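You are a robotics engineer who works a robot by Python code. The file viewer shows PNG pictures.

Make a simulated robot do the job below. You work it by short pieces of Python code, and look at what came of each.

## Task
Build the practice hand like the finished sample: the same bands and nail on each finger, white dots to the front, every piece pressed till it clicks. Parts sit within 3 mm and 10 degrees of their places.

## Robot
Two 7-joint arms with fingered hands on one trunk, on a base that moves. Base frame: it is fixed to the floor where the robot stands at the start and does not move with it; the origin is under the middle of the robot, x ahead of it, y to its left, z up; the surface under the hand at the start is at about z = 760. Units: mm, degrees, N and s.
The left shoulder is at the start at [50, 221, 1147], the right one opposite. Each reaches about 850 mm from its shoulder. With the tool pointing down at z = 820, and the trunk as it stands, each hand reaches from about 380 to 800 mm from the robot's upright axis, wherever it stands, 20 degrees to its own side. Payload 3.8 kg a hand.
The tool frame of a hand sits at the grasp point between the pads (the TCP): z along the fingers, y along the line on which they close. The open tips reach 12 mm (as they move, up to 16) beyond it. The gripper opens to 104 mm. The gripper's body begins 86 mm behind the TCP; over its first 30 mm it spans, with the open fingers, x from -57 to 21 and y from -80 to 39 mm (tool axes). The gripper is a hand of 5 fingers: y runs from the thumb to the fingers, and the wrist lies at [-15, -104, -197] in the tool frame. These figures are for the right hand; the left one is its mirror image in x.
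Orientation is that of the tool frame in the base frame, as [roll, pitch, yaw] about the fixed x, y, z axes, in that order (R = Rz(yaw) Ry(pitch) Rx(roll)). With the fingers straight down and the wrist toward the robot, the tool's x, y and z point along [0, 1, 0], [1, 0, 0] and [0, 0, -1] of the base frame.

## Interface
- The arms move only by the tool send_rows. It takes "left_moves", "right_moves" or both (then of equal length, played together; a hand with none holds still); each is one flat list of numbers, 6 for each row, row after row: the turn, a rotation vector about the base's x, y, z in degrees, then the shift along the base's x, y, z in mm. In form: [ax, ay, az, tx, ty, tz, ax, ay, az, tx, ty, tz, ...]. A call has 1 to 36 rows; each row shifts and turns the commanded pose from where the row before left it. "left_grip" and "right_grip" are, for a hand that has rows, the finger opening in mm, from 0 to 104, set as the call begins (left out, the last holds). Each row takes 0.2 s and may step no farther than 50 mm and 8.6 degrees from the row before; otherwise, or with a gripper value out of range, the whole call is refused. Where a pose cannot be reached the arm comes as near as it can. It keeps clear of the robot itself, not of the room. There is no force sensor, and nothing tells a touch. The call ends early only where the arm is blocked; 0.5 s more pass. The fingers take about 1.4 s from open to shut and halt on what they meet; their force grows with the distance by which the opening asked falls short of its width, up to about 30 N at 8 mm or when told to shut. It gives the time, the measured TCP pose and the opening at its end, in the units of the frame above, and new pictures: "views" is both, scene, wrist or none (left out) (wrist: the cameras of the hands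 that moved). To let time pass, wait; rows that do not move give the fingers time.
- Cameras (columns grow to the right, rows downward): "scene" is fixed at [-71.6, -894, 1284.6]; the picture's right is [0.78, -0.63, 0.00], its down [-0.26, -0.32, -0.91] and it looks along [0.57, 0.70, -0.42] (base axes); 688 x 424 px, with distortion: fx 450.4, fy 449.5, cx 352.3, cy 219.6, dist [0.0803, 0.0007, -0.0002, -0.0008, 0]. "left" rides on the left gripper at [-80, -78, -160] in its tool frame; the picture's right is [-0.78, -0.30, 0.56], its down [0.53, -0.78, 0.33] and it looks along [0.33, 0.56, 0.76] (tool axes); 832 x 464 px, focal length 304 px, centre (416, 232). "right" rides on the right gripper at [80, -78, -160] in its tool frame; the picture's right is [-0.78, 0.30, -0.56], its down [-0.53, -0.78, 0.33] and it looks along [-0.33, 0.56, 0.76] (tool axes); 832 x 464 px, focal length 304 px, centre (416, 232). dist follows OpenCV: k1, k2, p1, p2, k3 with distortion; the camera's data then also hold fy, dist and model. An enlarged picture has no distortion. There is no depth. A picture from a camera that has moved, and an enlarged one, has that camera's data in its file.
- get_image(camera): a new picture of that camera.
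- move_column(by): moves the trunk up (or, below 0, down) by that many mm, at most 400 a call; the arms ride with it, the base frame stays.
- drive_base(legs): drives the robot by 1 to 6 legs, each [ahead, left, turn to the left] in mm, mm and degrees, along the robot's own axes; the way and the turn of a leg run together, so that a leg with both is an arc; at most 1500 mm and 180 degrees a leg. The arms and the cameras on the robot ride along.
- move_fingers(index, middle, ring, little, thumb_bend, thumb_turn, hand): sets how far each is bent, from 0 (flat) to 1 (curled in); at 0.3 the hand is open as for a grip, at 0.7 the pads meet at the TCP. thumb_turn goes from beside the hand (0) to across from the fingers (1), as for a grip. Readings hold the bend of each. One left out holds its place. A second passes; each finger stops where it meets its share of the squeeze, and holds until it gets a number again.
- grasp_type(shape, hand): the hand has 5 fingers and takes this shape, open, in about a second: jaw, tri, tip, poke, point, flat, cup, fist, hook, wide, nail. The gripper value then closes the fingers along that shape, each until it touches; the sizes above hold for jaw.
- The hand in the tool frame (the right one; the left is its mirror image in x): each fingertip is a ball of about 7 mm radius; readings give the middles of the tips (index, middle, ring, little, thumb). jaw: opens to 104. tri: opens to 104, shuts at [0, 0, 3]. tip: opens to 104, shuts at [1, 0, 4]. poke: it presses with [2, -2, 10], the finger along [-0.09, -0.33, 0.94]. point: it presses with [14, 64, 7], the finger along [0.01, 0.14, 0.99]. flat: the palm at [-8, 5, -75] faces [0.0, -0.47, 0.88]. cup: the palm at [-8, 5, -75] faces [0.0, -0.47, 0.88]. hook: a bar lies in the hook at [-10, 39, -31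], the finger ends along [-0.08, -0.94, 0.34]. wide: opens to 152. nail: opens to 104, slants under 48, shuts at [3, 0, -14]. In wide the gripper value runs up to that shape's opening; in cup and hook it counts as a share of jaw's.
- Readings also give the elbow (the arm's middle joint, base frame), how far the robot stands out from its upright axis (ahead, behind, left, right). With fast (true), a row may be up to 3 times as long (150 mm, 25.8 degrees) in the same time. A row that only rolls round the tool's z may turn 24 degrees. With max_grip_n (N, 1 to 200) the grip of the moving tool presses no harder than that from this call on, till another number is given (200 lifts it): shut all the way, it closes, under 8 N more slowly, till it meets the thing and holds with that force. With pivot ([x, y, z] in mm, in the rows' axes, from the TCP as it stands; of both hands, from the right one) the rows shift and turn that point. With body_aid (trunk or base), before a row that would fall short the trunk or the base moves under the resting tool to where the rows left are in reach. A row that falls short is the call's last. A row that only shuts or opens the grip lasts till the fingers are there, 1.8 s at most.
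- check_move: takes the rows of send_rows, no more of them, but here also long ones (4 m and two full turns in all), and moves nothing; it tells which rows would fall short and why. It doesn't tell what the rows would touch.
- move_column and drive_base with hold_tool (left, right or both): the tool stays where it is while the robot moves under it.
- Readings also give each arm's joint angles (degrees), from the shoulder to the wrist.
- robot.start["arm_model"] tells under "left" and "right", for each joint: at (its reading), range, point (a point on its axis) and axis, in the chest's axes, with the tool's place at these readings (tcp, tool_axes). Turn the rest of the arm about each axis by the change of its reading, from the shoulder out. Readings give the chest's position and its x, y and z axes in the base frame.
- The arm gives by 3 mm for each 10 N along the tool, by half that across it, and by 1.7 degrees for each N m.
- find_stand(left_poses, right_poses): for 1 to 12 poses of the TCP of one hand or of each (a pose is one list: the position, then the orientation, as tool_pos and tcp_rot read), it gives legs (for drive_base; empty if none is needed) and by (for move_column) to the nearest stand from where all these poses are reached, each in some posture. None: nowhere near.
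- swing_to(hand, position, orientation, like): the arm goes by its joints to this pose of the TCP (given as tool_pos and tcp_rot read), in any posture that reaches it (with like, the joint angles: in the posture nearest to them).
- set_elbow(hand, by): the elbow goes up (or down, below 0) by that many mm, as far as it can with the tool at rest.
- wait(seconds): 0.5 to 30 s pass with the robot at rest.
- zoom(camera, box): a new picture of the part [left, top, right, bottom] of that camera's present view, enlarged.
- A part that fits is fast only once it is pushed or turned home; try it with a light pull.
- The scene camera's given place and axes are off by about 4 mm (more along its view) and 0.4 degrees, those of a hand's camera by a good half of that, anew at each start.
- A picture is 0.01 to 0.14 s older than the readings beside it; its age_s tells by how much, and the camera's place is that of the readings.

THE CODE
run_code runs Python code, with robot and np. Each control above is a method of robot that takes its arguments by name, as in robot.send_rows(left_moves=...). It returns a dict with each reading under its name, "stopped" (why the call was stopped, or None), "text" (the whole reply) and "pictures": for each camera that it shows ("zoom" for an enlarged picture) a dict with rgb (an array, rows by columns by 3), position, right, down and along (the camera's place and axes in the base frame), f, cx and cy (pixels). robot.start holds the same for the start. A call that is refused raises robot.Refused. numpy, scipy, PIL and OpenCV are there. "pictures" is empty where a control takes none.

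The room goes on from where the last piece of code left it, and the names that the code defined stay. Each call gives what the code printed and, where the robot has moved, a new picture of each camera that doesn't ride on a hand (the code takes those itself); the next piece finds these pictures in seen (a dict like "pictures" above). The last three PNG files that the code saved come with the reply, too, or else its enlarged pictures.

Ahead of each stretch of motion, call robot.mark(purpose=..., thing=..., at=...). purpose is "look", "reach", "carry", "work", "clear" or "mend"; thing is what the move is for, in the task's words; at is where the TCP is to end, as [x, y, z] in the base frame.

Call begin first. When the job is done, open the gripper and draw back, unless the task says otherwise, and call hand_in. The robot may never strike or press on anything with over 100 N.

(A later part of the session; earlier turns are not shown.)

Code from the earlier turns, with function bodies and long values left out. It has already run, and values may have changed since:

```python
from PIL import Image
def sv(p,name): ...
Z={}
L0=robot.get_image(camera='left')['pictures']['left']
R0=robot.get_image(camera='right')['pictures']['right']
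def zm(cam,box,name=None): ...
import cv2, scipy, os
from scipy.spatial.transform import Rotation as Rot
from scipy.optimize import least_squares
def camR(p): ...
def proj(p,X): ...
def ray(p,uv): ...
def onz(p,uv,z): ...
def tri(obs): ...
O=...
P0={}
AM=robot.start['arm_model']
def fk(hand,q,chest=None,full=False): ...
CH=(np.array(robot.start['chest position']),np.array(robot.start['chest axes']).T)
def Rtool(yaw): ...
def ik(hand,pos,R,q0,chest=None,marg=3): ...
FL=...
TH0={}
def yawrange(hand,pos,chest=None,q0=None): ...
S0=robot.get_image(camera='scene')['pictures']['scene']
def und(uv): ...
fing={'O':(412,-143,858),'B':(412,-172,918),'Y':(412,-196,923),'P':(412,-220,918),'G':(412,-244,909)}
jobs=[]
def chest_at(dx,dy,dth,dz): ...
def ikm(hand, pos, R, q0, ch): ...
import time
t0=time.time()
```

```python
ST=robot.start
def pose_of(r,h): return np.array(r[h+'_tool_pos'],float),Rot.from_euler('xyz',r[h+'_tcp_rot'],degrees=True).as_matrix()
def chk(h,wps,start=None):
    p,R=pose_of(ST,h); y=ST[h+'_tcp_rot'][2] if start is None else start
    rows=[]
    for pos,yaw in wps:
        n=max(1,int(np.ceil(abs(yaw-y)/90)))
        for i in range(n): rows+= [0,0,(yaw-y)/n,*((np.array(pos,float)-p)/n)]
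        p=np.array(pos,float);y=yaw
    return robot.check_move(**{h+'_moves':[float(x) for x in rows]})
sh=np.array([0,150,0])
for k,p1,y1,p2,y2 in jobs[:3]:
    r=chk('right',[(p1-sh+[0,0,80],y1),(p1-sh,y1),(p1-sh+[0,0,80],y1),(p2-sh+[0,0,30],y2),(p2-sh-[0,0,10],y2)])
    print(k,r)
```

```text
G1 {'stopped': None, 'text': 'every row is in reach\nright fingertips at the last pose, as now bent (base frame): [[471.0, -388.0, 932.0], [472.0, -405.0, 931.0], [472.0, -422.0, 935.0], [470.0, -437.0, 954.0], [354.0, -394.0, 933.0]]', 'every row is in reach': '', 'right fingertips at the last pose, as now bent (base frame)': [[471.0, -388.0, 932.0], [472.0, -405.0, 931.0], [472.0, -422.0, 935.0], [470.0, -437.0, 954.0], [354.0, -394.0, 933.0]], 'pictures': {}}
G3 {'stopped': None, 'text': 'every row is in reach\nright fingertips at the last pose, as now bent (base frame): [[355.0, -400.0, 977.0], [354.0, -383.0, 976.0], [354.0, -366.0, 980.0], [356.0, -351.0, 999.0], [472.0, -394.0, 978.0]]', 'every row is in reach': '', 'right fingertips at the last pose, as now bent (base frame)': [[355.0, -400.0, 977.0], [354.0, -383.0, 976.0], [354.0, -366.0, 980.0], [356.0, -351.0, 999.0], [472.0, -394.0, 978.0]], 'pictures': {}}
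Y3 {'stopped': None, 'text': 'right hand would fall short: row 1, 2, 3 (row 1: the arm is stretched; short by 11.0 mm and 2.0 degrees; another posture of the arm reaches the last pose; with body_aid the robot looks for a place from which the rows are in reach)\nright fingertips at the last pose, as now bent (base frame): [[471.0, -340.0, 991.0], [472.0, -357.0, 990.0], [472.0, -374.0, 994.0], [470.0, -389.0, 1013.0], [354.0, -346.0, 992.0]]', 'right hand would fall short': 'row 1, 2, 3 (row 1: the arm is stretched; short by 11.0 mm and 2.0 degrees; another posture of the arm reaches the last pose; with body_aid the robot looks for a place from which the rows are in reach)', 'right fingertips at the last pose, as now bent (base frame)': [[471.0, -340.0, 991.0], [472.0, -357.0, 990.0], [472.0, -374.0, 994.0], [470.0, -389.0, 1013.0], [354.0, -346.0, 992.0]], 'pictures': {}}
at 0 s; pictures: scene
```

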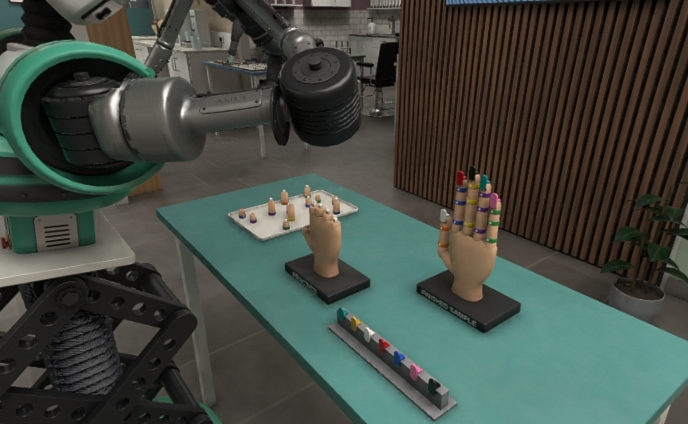

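```python
def short(r):
    t=r['text'].split('\n')[0]
    return 'ok' if t.startswith('every') else t.split('short:')[1].split('; another')[0].split('; with body')[0][:110]
for h,sh in [('right',(0,0,0)),('left',(0,0,0)),('right',(0,100,0)),('right',(0,150,0)),('right',(0,200,0))]:
    sh=np.array(sh);print('==',h,sh)
    for k,p1,y1,p2,y2 in jobs:
        if h=='left':
            y1=y1-(y2-90); y2=90
        r=chk(h,[(p1-sh+[0,0,60],y1),(p1-sh,y1),(p1-sh+[0,0,60],y1),(p2-sh+[0,0,25],y2),(p2-sh-[0,0,10],y2)])
        print(k,round(y1),y2,short(r))
```

```text
== right [0 0 0]
G1 155 90  row 1, 2, 3 (row 1: joint 2 at its end (1 is at the shoulder); short by 41.0 mm and 6.0 degrees
G3 130 270  row 2, 3 (row 2: joint 2 at its end (1 is at the shoulder); short by 40.0 mm and 0.0 degrees
Y3 27 90  row 1, 2, 3, 4 (row 1: joint 2 at its end (1 is at the shoulder); short by 85.0 mm and 12.0 degrees
B2 44 90  row 1, 2, 3 (row 1: joint 2 at its end (1 is at the shoulder); short by 41.0 mm and 5.0 degrees
Y2 116 270 ok
B1 37 90  row 1, 2, 3 (row 1: joint 2 at its end (1 is at the shoulder); short by 8.0 mm and 1.0 degrees
O2 28 90 ok
P2 53 270 ok
Y1 140 270 ok
P1 56 90 ok
O1 89 270  row 2 (row 2: joint 2 at its end (1 is at the shoulder); short by 14.0 mm and 0.0 degrees
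G2 63 90 ok
B3 182 90 ok
P3 70 270 ok
== left [0 0 0]
G1 155 90  row 4, 5 (row 4: the arm would meet the other arm; short by 222.0 mm and 28.0 degrees
G3 -50 90  row 2, 3, 4, 5, 6, 7 (row 2: the arm is stretched; short by 83.0 mm and 30.0 degrees
Y3 27 90  row 4, 5 (row 4: the arm would meet the other arm; short by 149.0 mm and 21.0 degrees
B2 44 90  row 4, 5 (row 4: the arm would meet the other arm; short by 115.0 mm and 13.0 degrees
Y2 -64 90  row 2, 3, 4, 5, 6, 7 (row 2: the arm is stretched; short by 51.0 mm and 21.0 degrees
B1 37 90  row 4, 5 (row 4: the arm would meet the other arm; short by 115.0 mm and 18.0 degrees
O2 28 90  row 4, 5 (row 4: the arm would meet the other arm; short by 74.0 mm and 16.0 degrees
P2 -127 90  row 3, 4, 5, 8, 9 (row 3: joint 6, 7 at its end (1 is at the shoulder); short by 10.0 mm and 6.0 degrees
Y1 -40 90  row 6, 7 (row 6: the arm would meet the other arm; short by 95.0 mm and 36.0 degrees
P1 56 90  row 4, 5 (row 4: the arm would meet the other arm; short by 152.0 mm and 12.0 degrees
O1 -91 90  row 3, 4, 5, 8, 9 (row 3: joint 6, 7 at its end (1 is at the shoulder); short by 3.0 mm and 1.0 degrees
G2 63 90  row 4, 5 (row 4: the arm would meet the other arm; short by 181.0 mm and 14.0 degrees
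B3 182 90  row 6, 7 (row 6: the arm would meet the other arm; short by 188.0 mm and 41.0 degrees
P3 -110 90  row 8, 9 (row 8: the arm would meet the other arm; short by 110.0 mm and 53.0 degrees
== right [  0 100   0]
G1 155 90  row 2 (row 2: the arm is stretched; short by 36.0 mm and 0.0 degrees
G3 130 270 ok
Y3 27 90  row 1, 2, 3 (row 1: joint 2 at its end (1 is at the shoulder); short by 35.0 mm and 5.0 degrees
B2 44 90 ok
Y2 116 270 ok
B1 37 90 ok
O2 28 90 ok
P2 53 270 ok
Y1 140 270 ok
P1 56 90 ok
O1 89 270 ok
G2 63 90 ok
B3 182 90 ok
P3 70 270 ok
== right [  0 150   0]
G1 155 90 ok
G3 130 270 ok
Y3 27 90  row 1, 2, 3 (row 1: the arm is stretched; short by 14.0 mm and 2.0 degrees
B2 44 90 ok
Y2 116 270 ok
B1 37 90 ok
O2 28 90 ok
P2 53 270 ok
Y1 140 270 ok
P1 56 90 ok
O1 89 270 ok
G2 63 90 ok
B3 182 90 ok
P3 70 270 ok
== right [  0 200   0]
G1 155 90 ok
G3 130 270  row 5 (row 5: joint 3, 6 at its end (1 is at the shoulder); short by 10.0 mm and 2.0 degrees
Y3 27 90  row 2 (row 2: the arm is stretched; short by 30.0 mm and 0.0 degrees
B2 44 90 ok
Y2 116 270 ok
B1 37 90 ok
O2 28 90 ok
P2 53 270 ok
Y1 140 270 ok
P1 56 90 ok
O1 89 270 ok
G2 63 90 ok
B3 182 90 ok
P3 70 270  row 6 (row 6: joint 3, 6 at its end (1 is at the shoulder); short by 4.0 mm and 1.0 degrees
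at 0 s; pictures: scene
```

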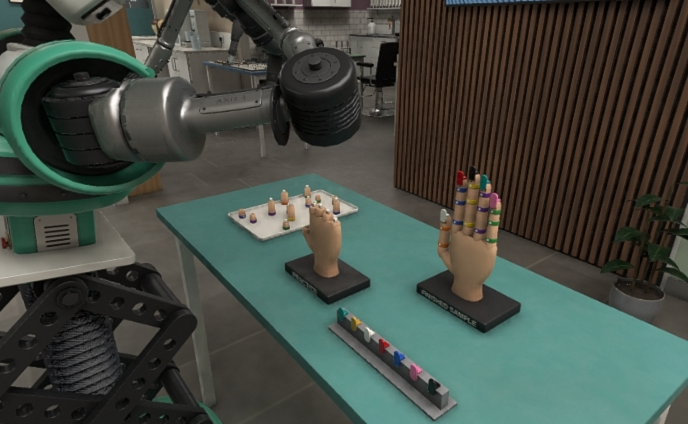

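```python
zm('scene',[120,330,270,424],'base2')
zm('right',[0,380,150,464],'base3')
for z in (150,200,250,300,350):
    print(z,[onz(Z['base'],uv,z).round() for uv in [(300,367),(370,378),(400,398),(415,418)]])
for z in (0,):print([onz(Z['base'],uv,z).round() for uv in [(383,385),(402,381)]])
d=ray(Z['base'],(322,68));o=Z['base']['position'];print(o+d*(730-o[2])/d[2])
```

```text
150 [array([149., 352., 150.]), array([233., 252., 150.]), array([255., 180., 150.]), array([257., 126., 150.])]
200 [array([140., 297., 200.]), array([220., 202., 200.]), array([241., 132., 200.]), array([243.,  81., 200.])]
250 [array([130., 242., 250.]), array([207., 151., 250.]), array([226.,  85., 250.]), array([228.,  36., 250.])]
300 [array([120., 187., 300.]), array([193., 101., 300.]), array([212.,  38., 300.]), array([214.,  -9., 300.])]
350 [array([110., 133., 350.]), array([180.,  50., 350.]), array([198.,  -9., 350.]), array([199., -54., 350.])]
[array([286., 372.,   0.]), array([318., 358.,   0.])]
[250.59 264.35 730.  ]
at 0 s; pictures: z_base2.png, z_base3.png
```

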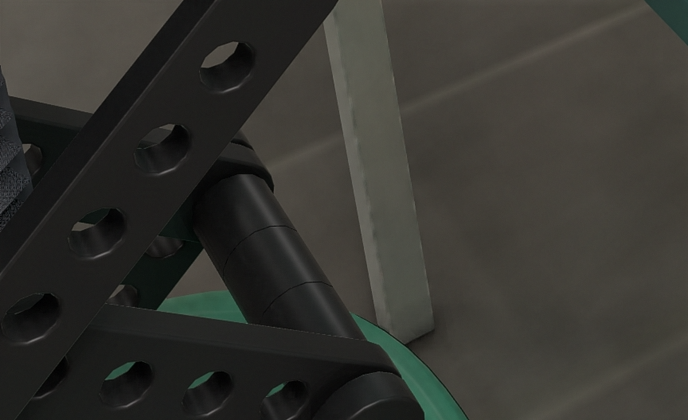

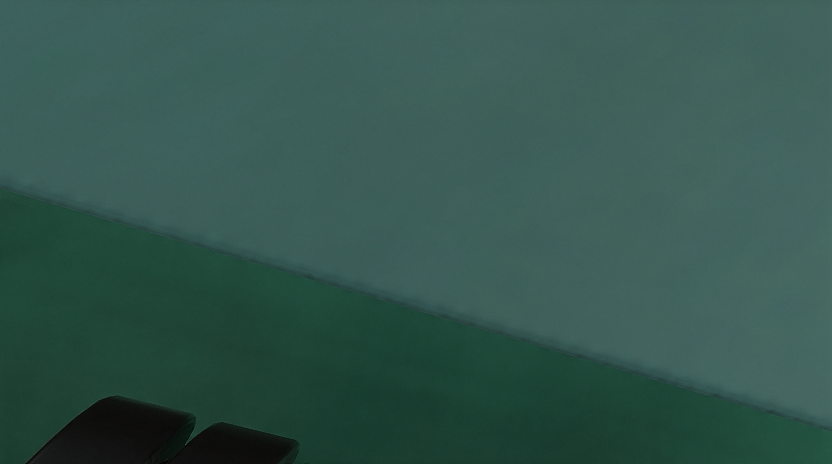

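```python
LIB=[]  # all stored shots
def view(cam):
    return robot.get_image(camera=cam)['pictures'][cam]
def dist_scene(X):
    c=(np.array(X,float)-S0['position'])@camR(S0).T;x,y=c[0]/c[2],c[1]/c[2];r2=x*x+y*y
    k=1+0.0803*r2+0.0007*r2*r2
    return np.array([352.3+450.4*x*k,219.6+449.5*y*k])
def shot(cam,X,base=None,mag=6,tag=None):
    if cam=='scene': uv=dist_scene(X);W,H=688,424
    else:
        base=base or view(cam);uv=proj(base,X);W,H=832,464
    w,h=W/mag,H/mag
    if not(0<uv[0]<W and 0<uv[1]<H): return None
    l=np.clip(uv[0]-w/2,0,W-w);t=np.clip(uv[1]-h/2,0,H-h)
    p=robot.zoom(camera=cam,box=[int(round(v)) for v in (l,t,l+w,t+h)])['pictures']['zoom']
    p=dict(p);p['cam']=cam;p['tag']=tag;LIB.append(p);return p
def crop(p,X,half,out=200):
    uv=proj(p,X);s=half*p['f']/((np.array(X)-p['position'])@camR(p)[2])
    k=out/(2*s);M=np.array([[k,0,out/2-k*uv[0]],[0,k,out/2-k*uv[1]]])
    return cv2.warpAffine(p['rgb'],M,(out,out),flags=cv2.INTER_CUBIC)
PEG={'O':np.array([413,-143,865.]),'B':np.array([412.5,-172,925.]),'Y':np.array([412.5,-196,930.]),'P':np.array([412.5,-220,925.]),'G':np.array([412.5,-244,916.])}
names=[k for k in P0 if k[0]!='p']
V0={}
for k in names:
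    X=P0[k].copy();X[2]=(X[2]+762)/2
    V0[k]=[shot('left',X,L0,tag=k),shot('right',X,R0,tag=k),shot('scene',X,tag=k)]
V0['pegs']=[shot('right',PEG['O'],R0,tag='pegs'),shot('right',PEG['B'],R0,tag='pegs'),shot('scene',(412,-200,905),tag='pegs')]
V0['sample']=[shot('scene',(578,-450,z),tag='sample') for z in (900,960,1000)]
V0['rack']=[shot('scene',(335,y,790),tag='rack') for y in (-390,-470,-550)]
rows=[]
for grp in (names[:7],names[7:]):
    for j in (1,2):
        rows.append(np.hstack([crop(V0[k][j],np.r_[P0[k][:2],(P0[k][2]+762)/2],32,220) for k in grp]))
Image.fromarray(np.vstack(rows)).save('sheet.png')
print(names,[p['f'] for p in V0['G1']])
```

```text
['G1', 'G3', 'Y3', 'B2', 'Y2', 'B1', 'O2', 'P2', 'Y1', 'P1', 'O1', 'G2', 'B3', 'P3'] [1834.0, 1821.7, 2667.6]
at 0 s; pictures: sheet.png
```

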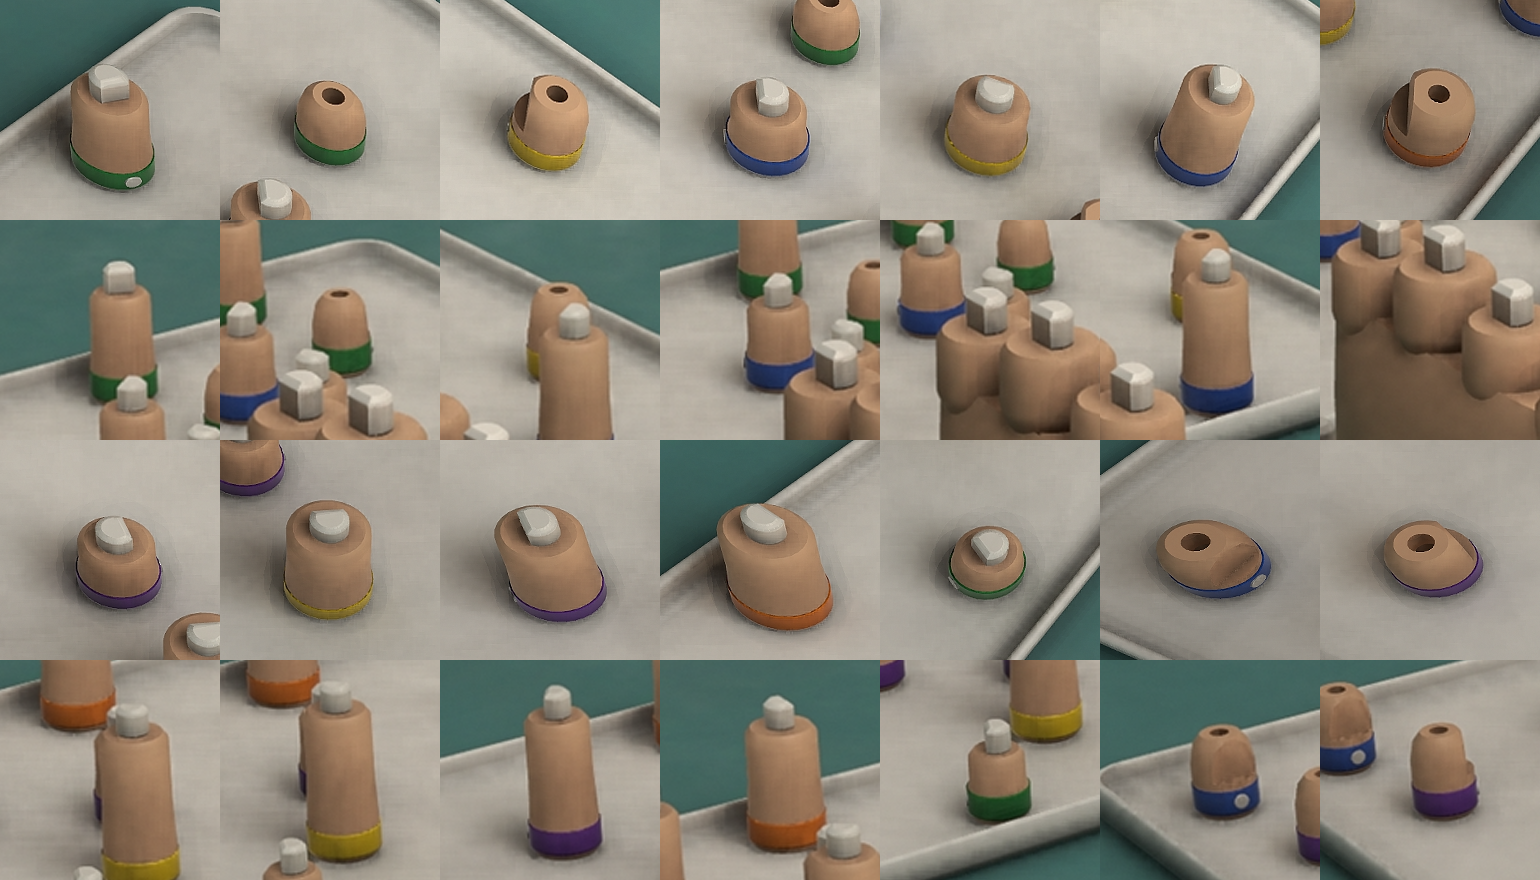

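```python
robot.mark(purpose='reach',thing='finger parts on the tray',at=[419,53,1116])
ST=robot.drive_base(legs=[[0,150,0]])
print(ST['text'])
ST=robot.grasp_type(shape='tri',hand='right')
print(ST['text'])
L1=view('left');R1=view('right');sv(L1,'l1.png');sv(R1,'r1.png')
```

```text
clock: 2.1
left_tool_pos: [523.1, 422.2, 1170.1]
left_tcp_rot: [180.0, 0.1, 90.1]
left_opening: 103.4
left_shape: jaw
left_bend: [0.3, 0.3, 0.3, 0.3, 0.3, 0.97]
left_fingertips: [[-6.5, 58.3, 3.8], [11.4, 59.6, 4.8], [27.5, 60.2, -0.2], [42.5, 57.8, -18.7], [0.0, -59.5, 2.3]]
left_joint angles: [79.6, 43.0, -23.9, 102.8, 54.9, -114.6, 28.9]
left_elbow: [265.9, 562.0, 1104.2]
right_tool_pos: [421.0, 53.6, 1115.2]
right_tcp_rot: [180.0, 0.1, 90.1]
right_opening: 103.8
right_shape: jaw
right_bend: [0.3, 0.3, 0.3, 0.3, 0.3, 0.97]
right_fingertips: [[4.9, 58.4, 3.3], [-10.2, 59.2, 3.5], [-27.8, 59.5, -0.6], [-43.4, 57.2, -19.3], [-0.6, -58.0, 2.0]]
right_joint angles: [104.0, 45.5, -63.4, 126.8, 74.6, -105.2, 74.3]
right_elbow: [271.2, -260.2, 1184.1]
trunk travel left (down, up): [-225.0, 231.0]
robot x, y, heading: [-0.4, 149.3, -0.0]
stands out: [600.0, 316.0, 490.0, 478.0]
chest position: [10.1, 149.5, 1153.0]
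chest axes: [[0.99, 0.0018, -0.1411], [-0.0017, 1.0, 0.0006], [0.1411, -0.0004, 0.99]]
clock: 3.0
left_tool_pos: [523.1, 422.7, 1169.9]
left_tcp_rot: [180.0, 0.1, 90.1]
left_opening: 103.4
left_shape: jaw
left_bend: [0.3, 0.3, 0.3, 0.3, 0.3, 0.97]
left_fingertips: [[-6.5, 58.3, 3.8], [11.4, 59.6, 4.8], [27.5, 60.2, -0.2], [42.5, 57.8, -18.7], [0.0, -59.5, 2.3]]
left_joint angles: [79.6, 43.0, -23.9, 102.8, 54.9, -114.6, 28.9]
left_elbow: [268.1, 565.6, 1101.2]
right_tool_pos: [421.0, 54.1, 1115.4]
right_tcp_rot: [180.0, 0.1, 90.1]
right_opening: 102.2
right_shape: tri
right_bend: [0.31, 0.3, 0.91, 0.92, 0.3, 0.97]
right_fingertips: [[7.9, 57.6, 3.5], [-8.6, 58.7, 4.1], [-24.4, -7.6, -49.3], [-37.2, -9.0, -56.0], [-0.6, -58.0, 2.0]]
right_joint angles: [104.0, 45.5, -63.3, 126.8, 74.6, -105.2, 74.3]
right_elbow: [273.0, -259.5, 1182.3]
trunk travel left (down, up): [-225.0, 231.0]
robot x, y, heading: [-0.4, 149.1, -0.0]
stands out: [600.0, 316.0, 491.0, 478.0]
chest position: [12.4, 151.1, 1153.0]
chest axes: [[0.99, 0.0016, -0.1411], [-0.0016, 1.0, -0.0002], [0.1411, 0.0004, 0.99]]
at 3 s; pictures: scene, l1.png, r1.png
```

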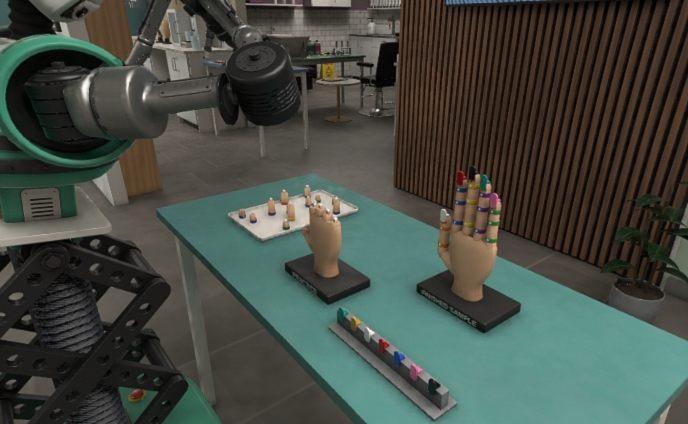

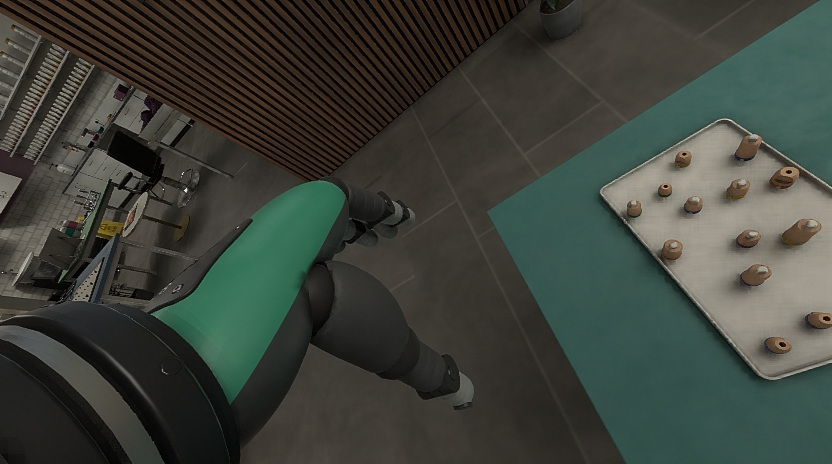

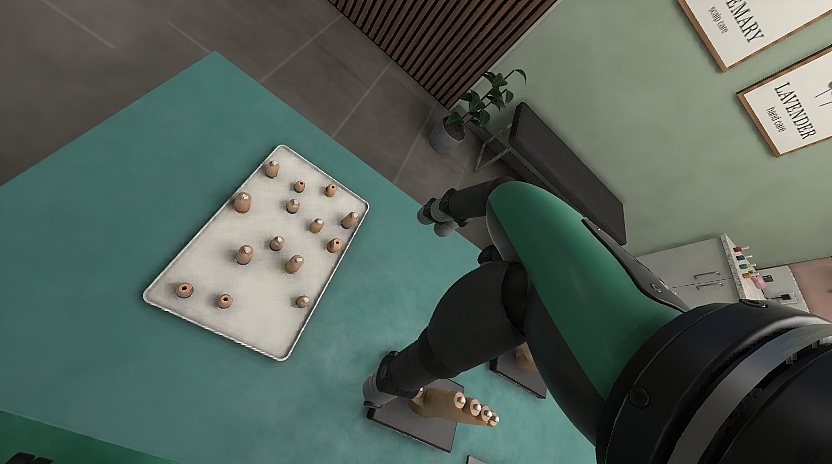

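```python
for k in names:
    X=P0[k].copy();X[2]=(X[2]+762)/2
    V0[k]+=[shot('left',X,L1,tag=k),shot('right',X,R1,tag=k)]
V0['pegs']+=[shot('right',PEG['Y']+[0,-8,0],R1,tag='pegs'),shot('right',PEG['O'],R1,tag='pegs')]
rows=[]
for grp in (names[:7],names[7:]):
    for j in (0,3,4):
        rows.append(np.hstack([crop(V0[k][j],np.r_[P0[k][:2],(P0[k][2]+762)/2],28,200) if V0[k][j] else np.zeros((200,200,3),np.uint8) for k in grp]))
Image.fromarray(np.vstack(rows)).save('sheet.png')
sv(V0['pegs'][3],'a.png');sv(V0['pegs'][2],'b.png')
```

```text
at 3 s; pictures: sheet.png, a.png, b.png
```

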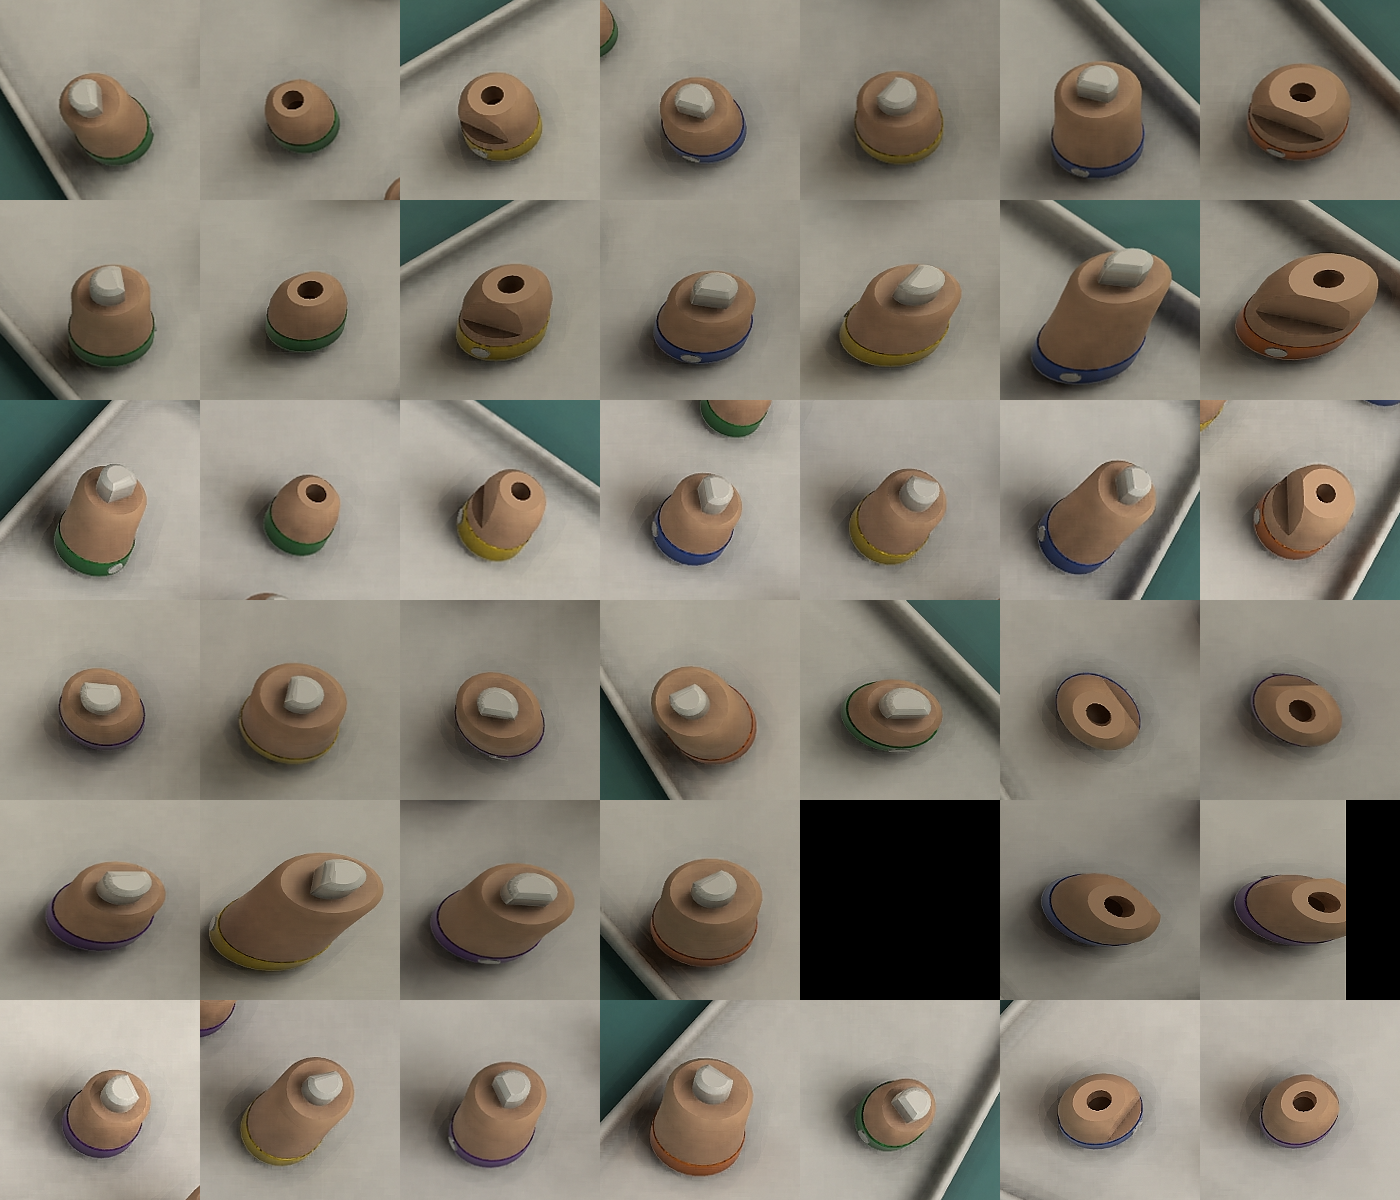

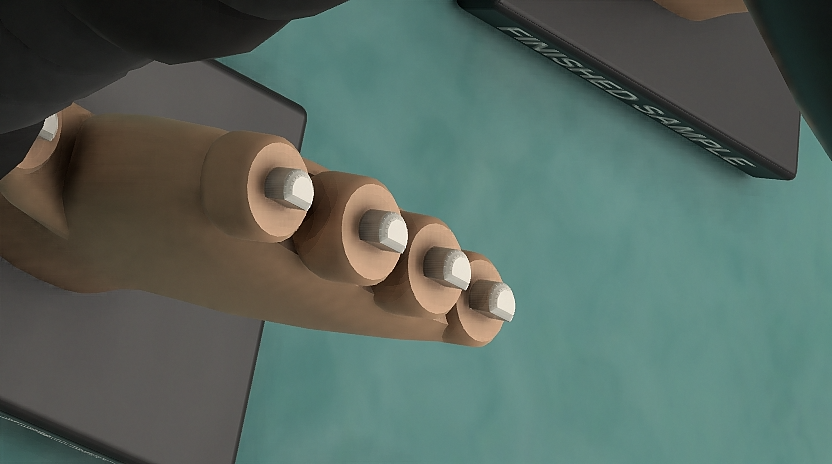

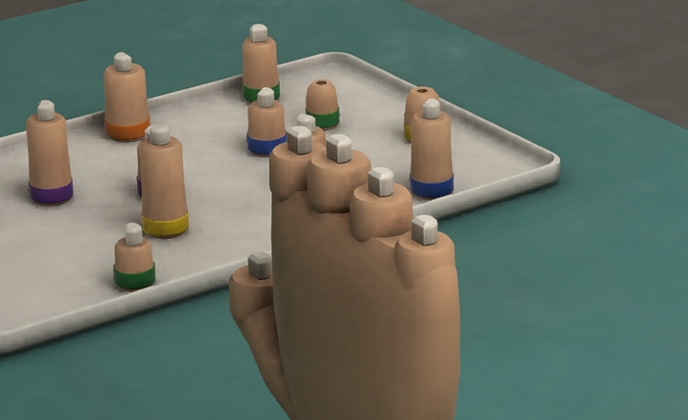

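```python
src=r'''
import numpy as np, cv2
from scipy.spatial import ConvexHull
from scipy.spatial.transform import Rotation as Rot
from scipy.ndimage import map_coordinates
PAR={};PRI={}
def setp(k,v,s,m=None):
    PAR[k]=np.array(v,float);PRI[k]=(np.array(v if m is None else m,float),np.broadcast_to(np.array(s,float),PAR[k].shape).copy())
def rv(v): return cv2.Rodrigues(np.radians(np.array(v,float)))[0]
def cam0(p):
    if '_R' not in p:
        U,_,Vt=np.linalg.svd(np.array([p['right'],p['down'],p['along']],float));p['_R']=U@Vt
    return p['_R'],np.array(p['position'],float)
def camc(p,station=True):
    R,c=cam0(p);d=PAR['cam_'+p['cam']]
    c=c+R.T@d[:3];R=rv(d[3:]).T@R
    if station and p.get('st'):
        d=PAR[p['st']];o=p.get('piv',c);Q=rv(d[3:]);c=o+Q@(c-o)+d[:3];R=R@Q.T
    return R,c
def pj(p,X,Rc=None):
    R,c=Rc or camc(p);x=(np.asarray(X,float)-c)@R.T
    return np.stack([p['cx']+p['f']*x[...,0]/x[...,2],p['cy']+p['f']*x[...,1]/x[...,2]],-1)
def rayc(p,uv):
    R,c=camc(p);d=np.array([(uv[0]-p['cx'])/p['f'],(uv[1]-p['cy'])/p['f'],1.])@R;return c,d/np.linalg.norm(d)
def onzc(p,uv,z):
    c,d=rayc(p,uv);return c+d*(z-c[2])/d[2]
A=np.linspace(0,2*np.pi,48,endpoint=False)
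def ring(r,z): return np.c_[r*np.cos(A),r*np.sin(A),np.full(len(A),z)]
def dring(r,d,z):
    a0=np.arccos(np.clip(d/r,-1,1));a=np.linspace(a0,2*np.pi-a0,30);return np.c_[r*np.cos(a),r*np.sin(a),np.full(30,z)]
def peg(z,key='peg'):
    rp,df,hp,c,ch=PAR[key]
    a,b,t=dring(rp,df,z),dring(rp,df,z+hp-ch),dring(rp-c,df-c,z+hp)
    return [('peg',np.vstack([a,b,t]))],[('flat',np.array([a[0],b[0],b[-1],a[-1]]),np.array([1.,0,.3])),('top',np.array([t[0],t[-1]]),None)]
def dot(r):
    h0,h1,db,rd,dd=PAR['band'];a=np.linspace(0,2*np.pi,17)
    return ('dot',np.c_[np.full(17,r+db+dd),rd*np.cos(a),(h0+h1)/2+rd*np.sin(a)],np.array([1.,0,0]))
def model(k):
    if k[0]=='k':
        pc,cv=peg(0,'kpeg');r=PAR['sh_'+k][0];o=ring(r,0)
        return pc+[('-',np.vstack([ring(r,-.05),ring(r+1,-2),ring(r+1,-12)]))],cv+[('rim',np.vstack([o,o[:1]]),None)]
    if k[0]=='n':
        w,zb,zt,xf,th,tw,tb,tt,e=PAR['nail'];a=np.linspace(0,np.pi,13)
        def st(x,i): 
            r=w/2-i;return np.vstack([np.c_[np.full(13,x),r*np.cos(a),zt-w/2+r*np.sin(a)],np.c_[np.full(13,x),-r*np.cos(a),zb+w/2-r*np.sin(a)]])
        pl=np.vstack([st(xf,e),st(xf-e,0),st(xf-th+e,0),st(xf-th,e)])
        tab=np.array([[x,y,z] for x in (xf-th,tb) for y in (-tw/2,tw/2) for z in (0,tt)])
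        return [('plate',pl),('tab',tab)],[]
    h0,h1,db,rd,dd=PAR['band']
    if not istip(k):
        r0,r1,H=PAR['sh_'+k];e,eh=PAR['sho'];pc,cv=peg(H)
        return pc+[('body',np.vstack([ring(r0,h1),ring(r1,H-eh),ring(r1-e,H)])),('band',np.vstack([ring(r0+db,h0),ring(r0+db,h1)]))],cv+[dot(r0)]
    r0,H,rt,dc=PAR['sh_'+k];zc,fa,fb,fc,rh=PAR['tip']
    zs=np.array([h1,zc,zc+(H-zc)*.4,zc+(H-zc)*.75,H]);rs=np.array([r0,r0*fa,r0*fb,r0*fc,rt])
    up=np.vstack([dring(r,min(dc,r-.01),z) for r,z in zip(rs[1:],zs[1:])])
    y=np.sqrt(np.maximum(rs[1:]**2-dc**2,.01));cut=np.vstack([np.c_[np.full(4,dc),y,zs[1:]],np.c_[np.full(4,dc),-y,zs[1:]][::-1]]);cut=np.vstack([cut,cut[:1]])
    o=ring(rh,H)
    return [('up',up),('body',np.vstack([ring(r0,h1),ring(rs[1],zc)])),('band',np.vstack([ring(r0+db,h0),ring(r0+db,h1)]))],[('hole',np.vstack([o,o[:1]]),None),('cut',cut,None),dot(r0)]
def istip(k): return k[1]=='3' or k=='O2'
def shkeys(k):
    if k[0]=='k': return ['sh_'+k,'kpeg']
    if k[0]=='n': return ['nail']
    return ['sh_'+k,'band','tip'] if istip(k) else ['sh_'+k,'band','sho','peg']
def opose(pk):
    d=PAR[pk];return rv([d[3],d[4],0])@rv([0,0,d[5]]),d[:3]
def verts(k):
    pc,cv=model(k);return np.vstack([v for _,v in pc]+[c[1] for c in cv])
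def hidden(X,c,eqs,eps=.25):
    out=np.zeros(len(X),bool);D=c-X
    for E in eqs:
        a=X@E[:,:3].T+E[:,3]+eps;b=D@E[:,:3].T
        with np.errstate(all='ignore'): t=-a/b
        lo=np.where(b<0,t,0).max(1).clip(0);hi=np.where(b>0,t,1).min(1)
        out|=lo<hi
    return out
def samples(p,k,pk,step=.7,occ=(),use=None):
    pc,cv=model(k);R,t=opose(pk);Rc,c=camc(p);V=verts(k);W=V@R.T+t;uv=pj(p,W);cl=R.T@(c-t)
    eqs=[np.unique(ConvexHull(v,qhull_options='QJ').equations.round(3),axis=0) for _,v in pc]
    segs=[];o=0
    for n,v in pc:
        if n!='-':
            h=ConvexHull(uv[o:o+len(v)]).vertices+o
            for a,b in zip(h,np.roll(h,-1)):
                if n=='up' and max(V[a,2],V[b,2])<v[:,2].min()+.01: continue
                if n=='body' and istip(k) and min(V[a,2],V[b,2])>v[:,2].max()-.01 and V[a,0]<PAR['sh_'+k][3]: continue
                segs.append((n,a,b))
        o+=len(v)
    for n,v,nr in cv:
        if nr is None or nr@(cl-v.mean(0))/np.linalg.norm(cl-v.mean(0))/np.linalg.norm(nr)>.2:
            segs+=[(n,o+i,o+i+1) for i in range(len(v)-1)]
        o+=len(v)
    S=[];acc=0;px=p['f']/((t-c)@Rc[2])
    for n,a,b in segs:
        if use and n not in use: continue
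        L=np.linalg.norm(uv[b]-uv[a])/px
        while acc<L: S.append((n,a,b,acc/L));acc+=step
        acc-=L
    if not S: return None
    nm=np.array([s[0] for s in S]);a=np.array([s[1] for s in S]);b=np.array([s[2] for s in S]);w=np.array([s[3] for s in S])[:,None]
    X=V[a]*(1-w)+V[b]*w;ok=~hidden(X,cl,eqs);XW=X@R.T+t
    for k2,pk2 in occ:
        R2,t2=opose(pk2);ok&=~hidden((XW-t2)@R2,R2.T@(c-t2),[ConvexHull(v,qhull_options='QJ').equations for _,v in model(k2)[0]],-.2)
    u=pj(p,XW);d=uv[b]-uv[a];n=np.c_[d[:,1],-d[:,0]];n/=np.linalg.norm(n,axis=1)[:,None]+1e-9
    Hh,Ww=p['rgb'].shape[:2];ok&=(u[:,0]>4)&(u[:,0]<Ww-5)&(u[:,1]>4)&(u[:,1]<Hh-5)
    if p.get('mask') is not None:
        ok&=~p['mask'][np.clip(u[:,1].astype(int),0,Hh-1),np.clip(u[:,0].astype(int),0,Ww-1)]
    return dict(p=p,k=k,pk=pk,nm=nm[ok],a=a[ok],b=b[ok],w=w[ok],u=u[ok],n=n[ok],px=px)
def lab(p):
    if '_lab' not in p: p['_lab']=cv2.GaussianBlur(cv2.cvtColor(p['rgb'].astype(np.float32)/255,cv2.COLOR_RGB2Lab),(0,0),.9)*np.array([1,1.7,1.7],np.float32)
    return p['_lab']
def search(s,rng):
    r=max(2.5,rng*s['px']);ts=np.arange(-r,r+.01,.5);I=lab(s['p'])
    tg=np.c_[-s['n'][:,1],s['n'][:,0]];G=0
    for o in (-1.2,0,1.2):
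        Q=s['u'][:,None]+ts[None,:,None]*s['n'][:,None]+o*tg[:,None]-.5
        f=lambda Q:np.stack([map_coordinates(I[...,c],[Q[...,1],Q[...,0]],order=1,mode='nearest') for c in range(3)],-1)
        G=G+(f(Q+s['n'][:,None]*.7)-f(Q-s['n'][:,None]*.7))/4.2
    g=np.linalg.norm(G,axis=-1);pk=np.zeros_like(g,bool);pk[:,1:-1]=(g[:,1:-1]>=g[:,:-2])&(g[:,1:-1]>=g[:,2:])
    sc=np.where(pk,np.sqrt(g)*np.exp(-.5*(ts/(r*.8))**2),0);i=sc.argmax(1).clip(1,len(ts)-2);j=np.arange(len(i))
    y0,y1,y2=g[j,i-1],g[j,i],g[j,i+1];d=ts[i]+.5*np.clip(.5*(y0-y2)/(y0-2*y1+y2-1e-9),-1,1)
    s['m']=s['u']+d[:,None]*s['n'];s['g']=np.where(sc.max(1)>0,np.clip((y1-.7)/2.5,0,1),0)
def resid(s,V=None):
    V=verts(s['k']) if V is None else V;R,t=opose(s['pk'])
    return ((pj(s['p'],(V[s['a']]*(1-s['w'])+V[s['b']]*s['w'])@R.T+t)-s['m'])*s['n']).sum(1)
def solve(obs,free,rngs=(1.5,1,.7,.5),extra=(),step=.7,sig=2.5):
    idx={};n=0
    for k in free: idx[k]=np.arange(n,n+len(PAR[k]));n+=len(PAR[k])
    def jac(f,keys):
        r=f(None);cols=[];J=[]
        for k in keys:
            if k not in idx: continue
            for i in range(len(PAR[k])):
                if PRI[k][1][i]<1e-3: continue
                PAR[k][i]+=.01;J.append((f(k)-r)/.01);PAR[k][i]-=.01;cols.append(idx[k][i])
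        return r,np.array(J).T.reshape(len(r),len(cols)),cols
    for rng in rngs:
        SS=[]
        for o in obs:
            s=samples(*o[:3],step=step,**(o[3] if len(o)>3 else {}))
            if s is None or len(s['u'])<4: continue
            search(s,rng);sk=shkeys(s['k']);V=verts(s['k'])
            s['r'],s['J'],s['c']=jac(lambda k:resid(s,None if k in sk else V),[s['pk'],'cam_'+s['p']['cam'],s['p'].get('st')]+sk);SS.append(s)
        EX=[jac(lambda k:np.atleast_1d(f()),keys) for f,keys in extra]
        dx=np.zeros(n)
        for it in range(5):
            Hm=np.zeros((n,n));g=np.zeros(n)
            for k in free:
                m,sg=PRI[k];Hm[idx[k],idx[k]]+=1/sg**2;g[idx[k]]+=(PAR[k]-m)/sg**2
            for s in SS:
                e=s['r']+s['J']@dx[s['c']];c=max(.8,rng*s['px']*(.6 if it<2 else .35));w=s['g']/(1+(e/c)**2)**2/sig**2;s['e']=e
                Hm[np.ix_(s['c'],s['c'])]+=s['J'].T@(s['J']*w[:,None]);g[s['c']]+=s['J'].T@(w*s['r'])
            for r,J,c in EX: Hm[np.ix_(c,c)]+=J.T@J;g[c]+=J.T@r
            dx=-np.linalg.solve(Hm,g)
        for k in free: PAR[k]+=dx[idx[k]]
    sd=np.sqrt(np.diag(np.linalg.inv(Hm)))
    return SS,{k:sd[idx[k]] for k in free}
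def overlay(p,objs,X,half,out=260,draw=True):
    Rc,c=camc(p);uv=pj(p,X);s=half*p['f']/((np.array(X)-c)@Rc[2]);k=out/(2*s)
    M=np.array([[k,0,out/2-k*(uv[0]-.5)-.5],[0,k,out/2-k*(uv[1]-.5)-.5]]);im=cv2.warpAffine(p['rgb'],M,(out,out),flags=cv2.INTER_CUBIC)
    for o in (objs if draw else []):
        s=samples(p,o[0],o[1],step=1.0,**(o[2] if len(o)>2 else {}))
        if s is None: continue
        for u in (s['u']-uv)*k+out/2-.5: cv2.circle(im,(int(u[0]*16),int(u[1]*16)),14,(0,255,255),-1,cv2.LINE_AA,4)
    return im
'''
open('vis.py','w').write(src);exec(src)
# cameras and stations
setp('cam_scene',np.zeros(6),[4,4,8,.4,.4,.4]);setp('cam_left',np.zeros(6),[2.5,2.5,4,.25,.25,.25]);setp('cam_right',np.zeros(6),[2.5,2.5,4,.25,.25,.25])
for s in ('L0','R0','L1','R1'): setp('st_'+s,np.zeros(6),[.6,.6,.6,.06,.06,.06])
def tagst(p):
    if p['cam']=='scene': return
    for s,b in (('L0',L0),('R0',R0),('L1',L1),('R1',R1)):
        if np.linalg.norm(p['position']-b['position'])<3: p['st']='st_'+s
for n,p in Z.items():
    p['cam']='scene' if p['position'][1]<-800 else ('left' if p['position'][1]>150 else 'right');tagst(p)
for p in LIB: tagst(p)
# point bundle first
keys=list(O);cams=['cam_scene','cam_left','cam_right']
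def f(x):
    r=[]
    for i,c in enumerate(cams): PAR[c][:]=x[6*i:6*i+6];r+=list(PAR[c]/PRI[c][1])
    for i,k in enumerate(keys):
        for n,uv in O[k]: r+=list((pj(Z[n],x[18+3*i:21+3*i])-uv)/1.5)
    return np.array(r)
s=least_squares(f,np.r_[np.zeros(18),np.concatenate([P0[k] for k in keys])]);f(s.x)
print([PAR[c] for c in cams],np.abs(s.fun).max())
P1={k:s.x[18+3*i:21+3*i] for i,k in enumerate(keys)}
for k in keys: print(k,P1[k])
```

```text
[array([ 1.59, -0.7 , -1.36,  0.01, -0.3 , -0.04]), array([ 0.7 ,  0.67, -0.35,  0.23,  0.1 ,  0.04]), array([-0.28, -0.66, -0.47, -0.03, -0.15,  0.11])] 0.9750493207987271
G1 [640.81 211.64 801.57]
G3 [644.84 160.75 784.29]
Y3 [673.51 112.96 787.77]
B2 [604.45 150.07 793.3 ]
Y2 [593.82 100.03 798.03]
B1 [636.56  55.28 808.84]
O2 [579.78  56.6  790.18]
P2 [530.75 137.74 796.94]
Y1 [511.14  97.92 814.53]
P1 [489.1  164.96 811.58]
O1 [559.56 213.09 804.36]
G2 [470.29  56.4  791.07]
B3 [414.01 198.95 786.83]
P3 [422.61 150.51 787.93]
pT [ 411.71 -138.78  865.18]
pI [ 411.38 -168.76  925.16]
at 3 s; pictures: none, as the robot has not moved
```

```python
setp('peg',[4.2,2.4,7.5,.9,1.2],[.5,.5,1,.4,.5]);setp('kpeg',[4.2,2.4,7.5,.9,1.2],[.5,.5,1,.4,.5])
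setp('band',[1,7,.3,2,.2],[.3,.7,.15,.4,.2]);setp('sho',[1.5,1.5],[.5,.5]);setp('tip',[9,.98,.93,.8,2.4],[1,.03,.04,.06,.3])
setp('tray',[767],[5])
RAD={'G':9.3,'B':10.2,'Y':10.5,'P':10,'O':11.3}
for k in names:
    r=RAD[k[0]]-(int(k[1])-1)*.7
    if istip(k): setp('sh_'+k,[r,P1[k][2]-767,r*.55,r*.55],[1,2,1,1])
    else: setp('sh_'+k,[r,r-.8,P1[k][2]-767-7.5],[1,1,2])
    setp('T_'+k,[*P1[k][:2],767,0,0,TH0[k]],[3,3,3,1e-4,1e-4,10])
for f_,X in PEG.items():
    setp('sh_k'+f_,[RAD[f_]-1.3],[1]);setp('T_k'+f_,[411.5,X[1]+3.5,X[2]-7.5,0,0,180],[3,3,3,1e-4,1e-4,5])
def sheet(ks,js,name='sheet.png',half=24,out=220):
    rows=[]
    for j in js:
        rows.append(np.hstack([overlay(V0[k][j],[(k,'T_'+k)],PAR['T_'+k][:3]+[0,0,(P1[k][2]-767)/2],half,out) if V0[k][j] else np.zeros((out,out,3),np.uint8) for k in ks]))
    Image.fromarray(np.vstack(rows)).save(name)
HID={'Y3','Y2','O2','P2'}
obs=[(p,k,'T_'+k) for k in names for j,p in enumerate(V0[k]) if p is not None and not(j==2 and k in HID)]
kobs=[(V0['pegs'][0],'kO','T_kO'),(V0['pegs'][0],'kB','T_kB'),(V0['pegs'][2],'kO','T_kO')]+[(V0['pegs'][j],'k'+f_,'T_k'+f_) for f_ in 'BYPG' for j in (2,3)]
ex=[((lambda k=k:(PAR['T_'+k][2]-PAR['tray'][0])/.05),['T_'+k,'tray']) for k in names]
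freeT=['T_'+k for k in names]+['sh_'+k for k in names]+['tray']
t0=time.time()
SS,sd=solve(obs,freeT+cams+['st_L0','st_R0','st_L1','st_R1'],rngs=(2,1.5,1.2),extra=ex,step=1.2)
print(time.time()-t0)
SS,sd=solve(obs,freeT+cams+['st_L0','st_R0','st_L1','st_R1','peg','band','sho','tip'],rngs=(1.2,1,.8),extra=ex,step=1.2)
for k in cams+['st_L0','st_R0','st_L1','st_R1','peg','band','sho','tip','tray']: print(k,PAR[k],sd[k])
for k in names: print(k,PAR['T_'+k],PAR['sh_'+k])
sheet(names[:7],range(5),'s1.png');sheet(names[7:],range(5),'s2.png')
```

```text
2.336137056350708
cam_scene [ 2.89  2.66  5.21  0.31 -0.41 -0.15] [2.47 1.74 3.51 0.07 0.11 0.07]
cam_left [0.36 0.07 1.17 0.24 0.2  0.03] [1.28 0.94 1.38 0.08 0.07 0.1 ]
cam_right [-0.1  -0.9   1.16  0.13 -0.23  0.09] [1.1  0.92 1.44 0.08 0.07 0.1 ]
st_L0 [-0.29  0.07  0.04 -0.02 -0.01 -0.03] [0.49 0.5  0.44 0.05 0.05 0.04]
st_R0 [-0.18  0.17  0.46  0.03  0.01 -0.01] [0.48 0.5  0.45 0.05 0.05 0.04]
st_L1 [ 0.3  -0.07 -0.07  0.01  0.01  0.01] [0.49 0.5  0.44 0.05 0.05 0.04]
st_R1 [ 0.24 -0.15 -0.47 -0.01 -0.01  0.01] [0.48 0.49 0.45 0.05 0.05 0.04]
peg [4.44 2.77 8.02 1.35 1.42] [0.03 0.03 0.18 0.07 0.18]
band [0.02 6.95 0.44 2.29 0.2 ] [0.24 0.25 0.03 0.09 0.07]
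sho [1.4  1.75] [0.29 0.14]
tip [10.98  1.01  0.98  0.88  2.71] [0.34 0.01 0.01 0.01 0.03]
tray [767.18] [0.75]
G1 [ 639.56  210.86  767.18    0.      0.   -117.01] [ 9.42  8.66 30.29]
G3 [645.47 160.64 767.18   0.     0.    28.44] [ 7.46 18.13  5.3   5.53]
Y3 [672.43 113.14 767.19   0.     0.   115.13] [ 9.28 23.88  5.    6.07]
B2 [602.96 150.21 767.18   0.     0.   130.07] [ 9.6   8.85 22.42]
Y2 [593.49 100.31 767.18   0.     0.    18.53] [ 9.85  9.05 26.38]
B1 [635.31  56.14 767.18   0.     0.   123.96] [10.2   9.43 37.46]
O2 [579.46  57.08 767.2    0.     0.   120.07] [10.55 26.95  5.83  6.12]
P2 [531.26 137.19 767.19   0.     0.   -35.09] [ 9.4   8.67 24.5 ]
Y1 [511.86  98.66 767.18   0.     0.    43.45] [10.43  9.65 42.42]
P1 [488.89 164.97 767.18   0.     0.   144.63] [10.02  9.27 39.48]
O1 [559.47 212.13 767.18   0.     0.    -2.56] [11.01 10.25 33.34]
G2 [470.25  57.06 767.19   0.     0.   154.16] [ 8.79  8.07 18.49]
B3 [414.74 198.62 767.18   0.     0.   -88.22] [ 9.02 21.95  5.26  6.2 ]
P3 [423.33 150.42 767.18   0.     0.   -19.2 ] [ 8.85 23.09  5.09  6.2 ]
at 3 s; pictures: s1.png, s2.png
```

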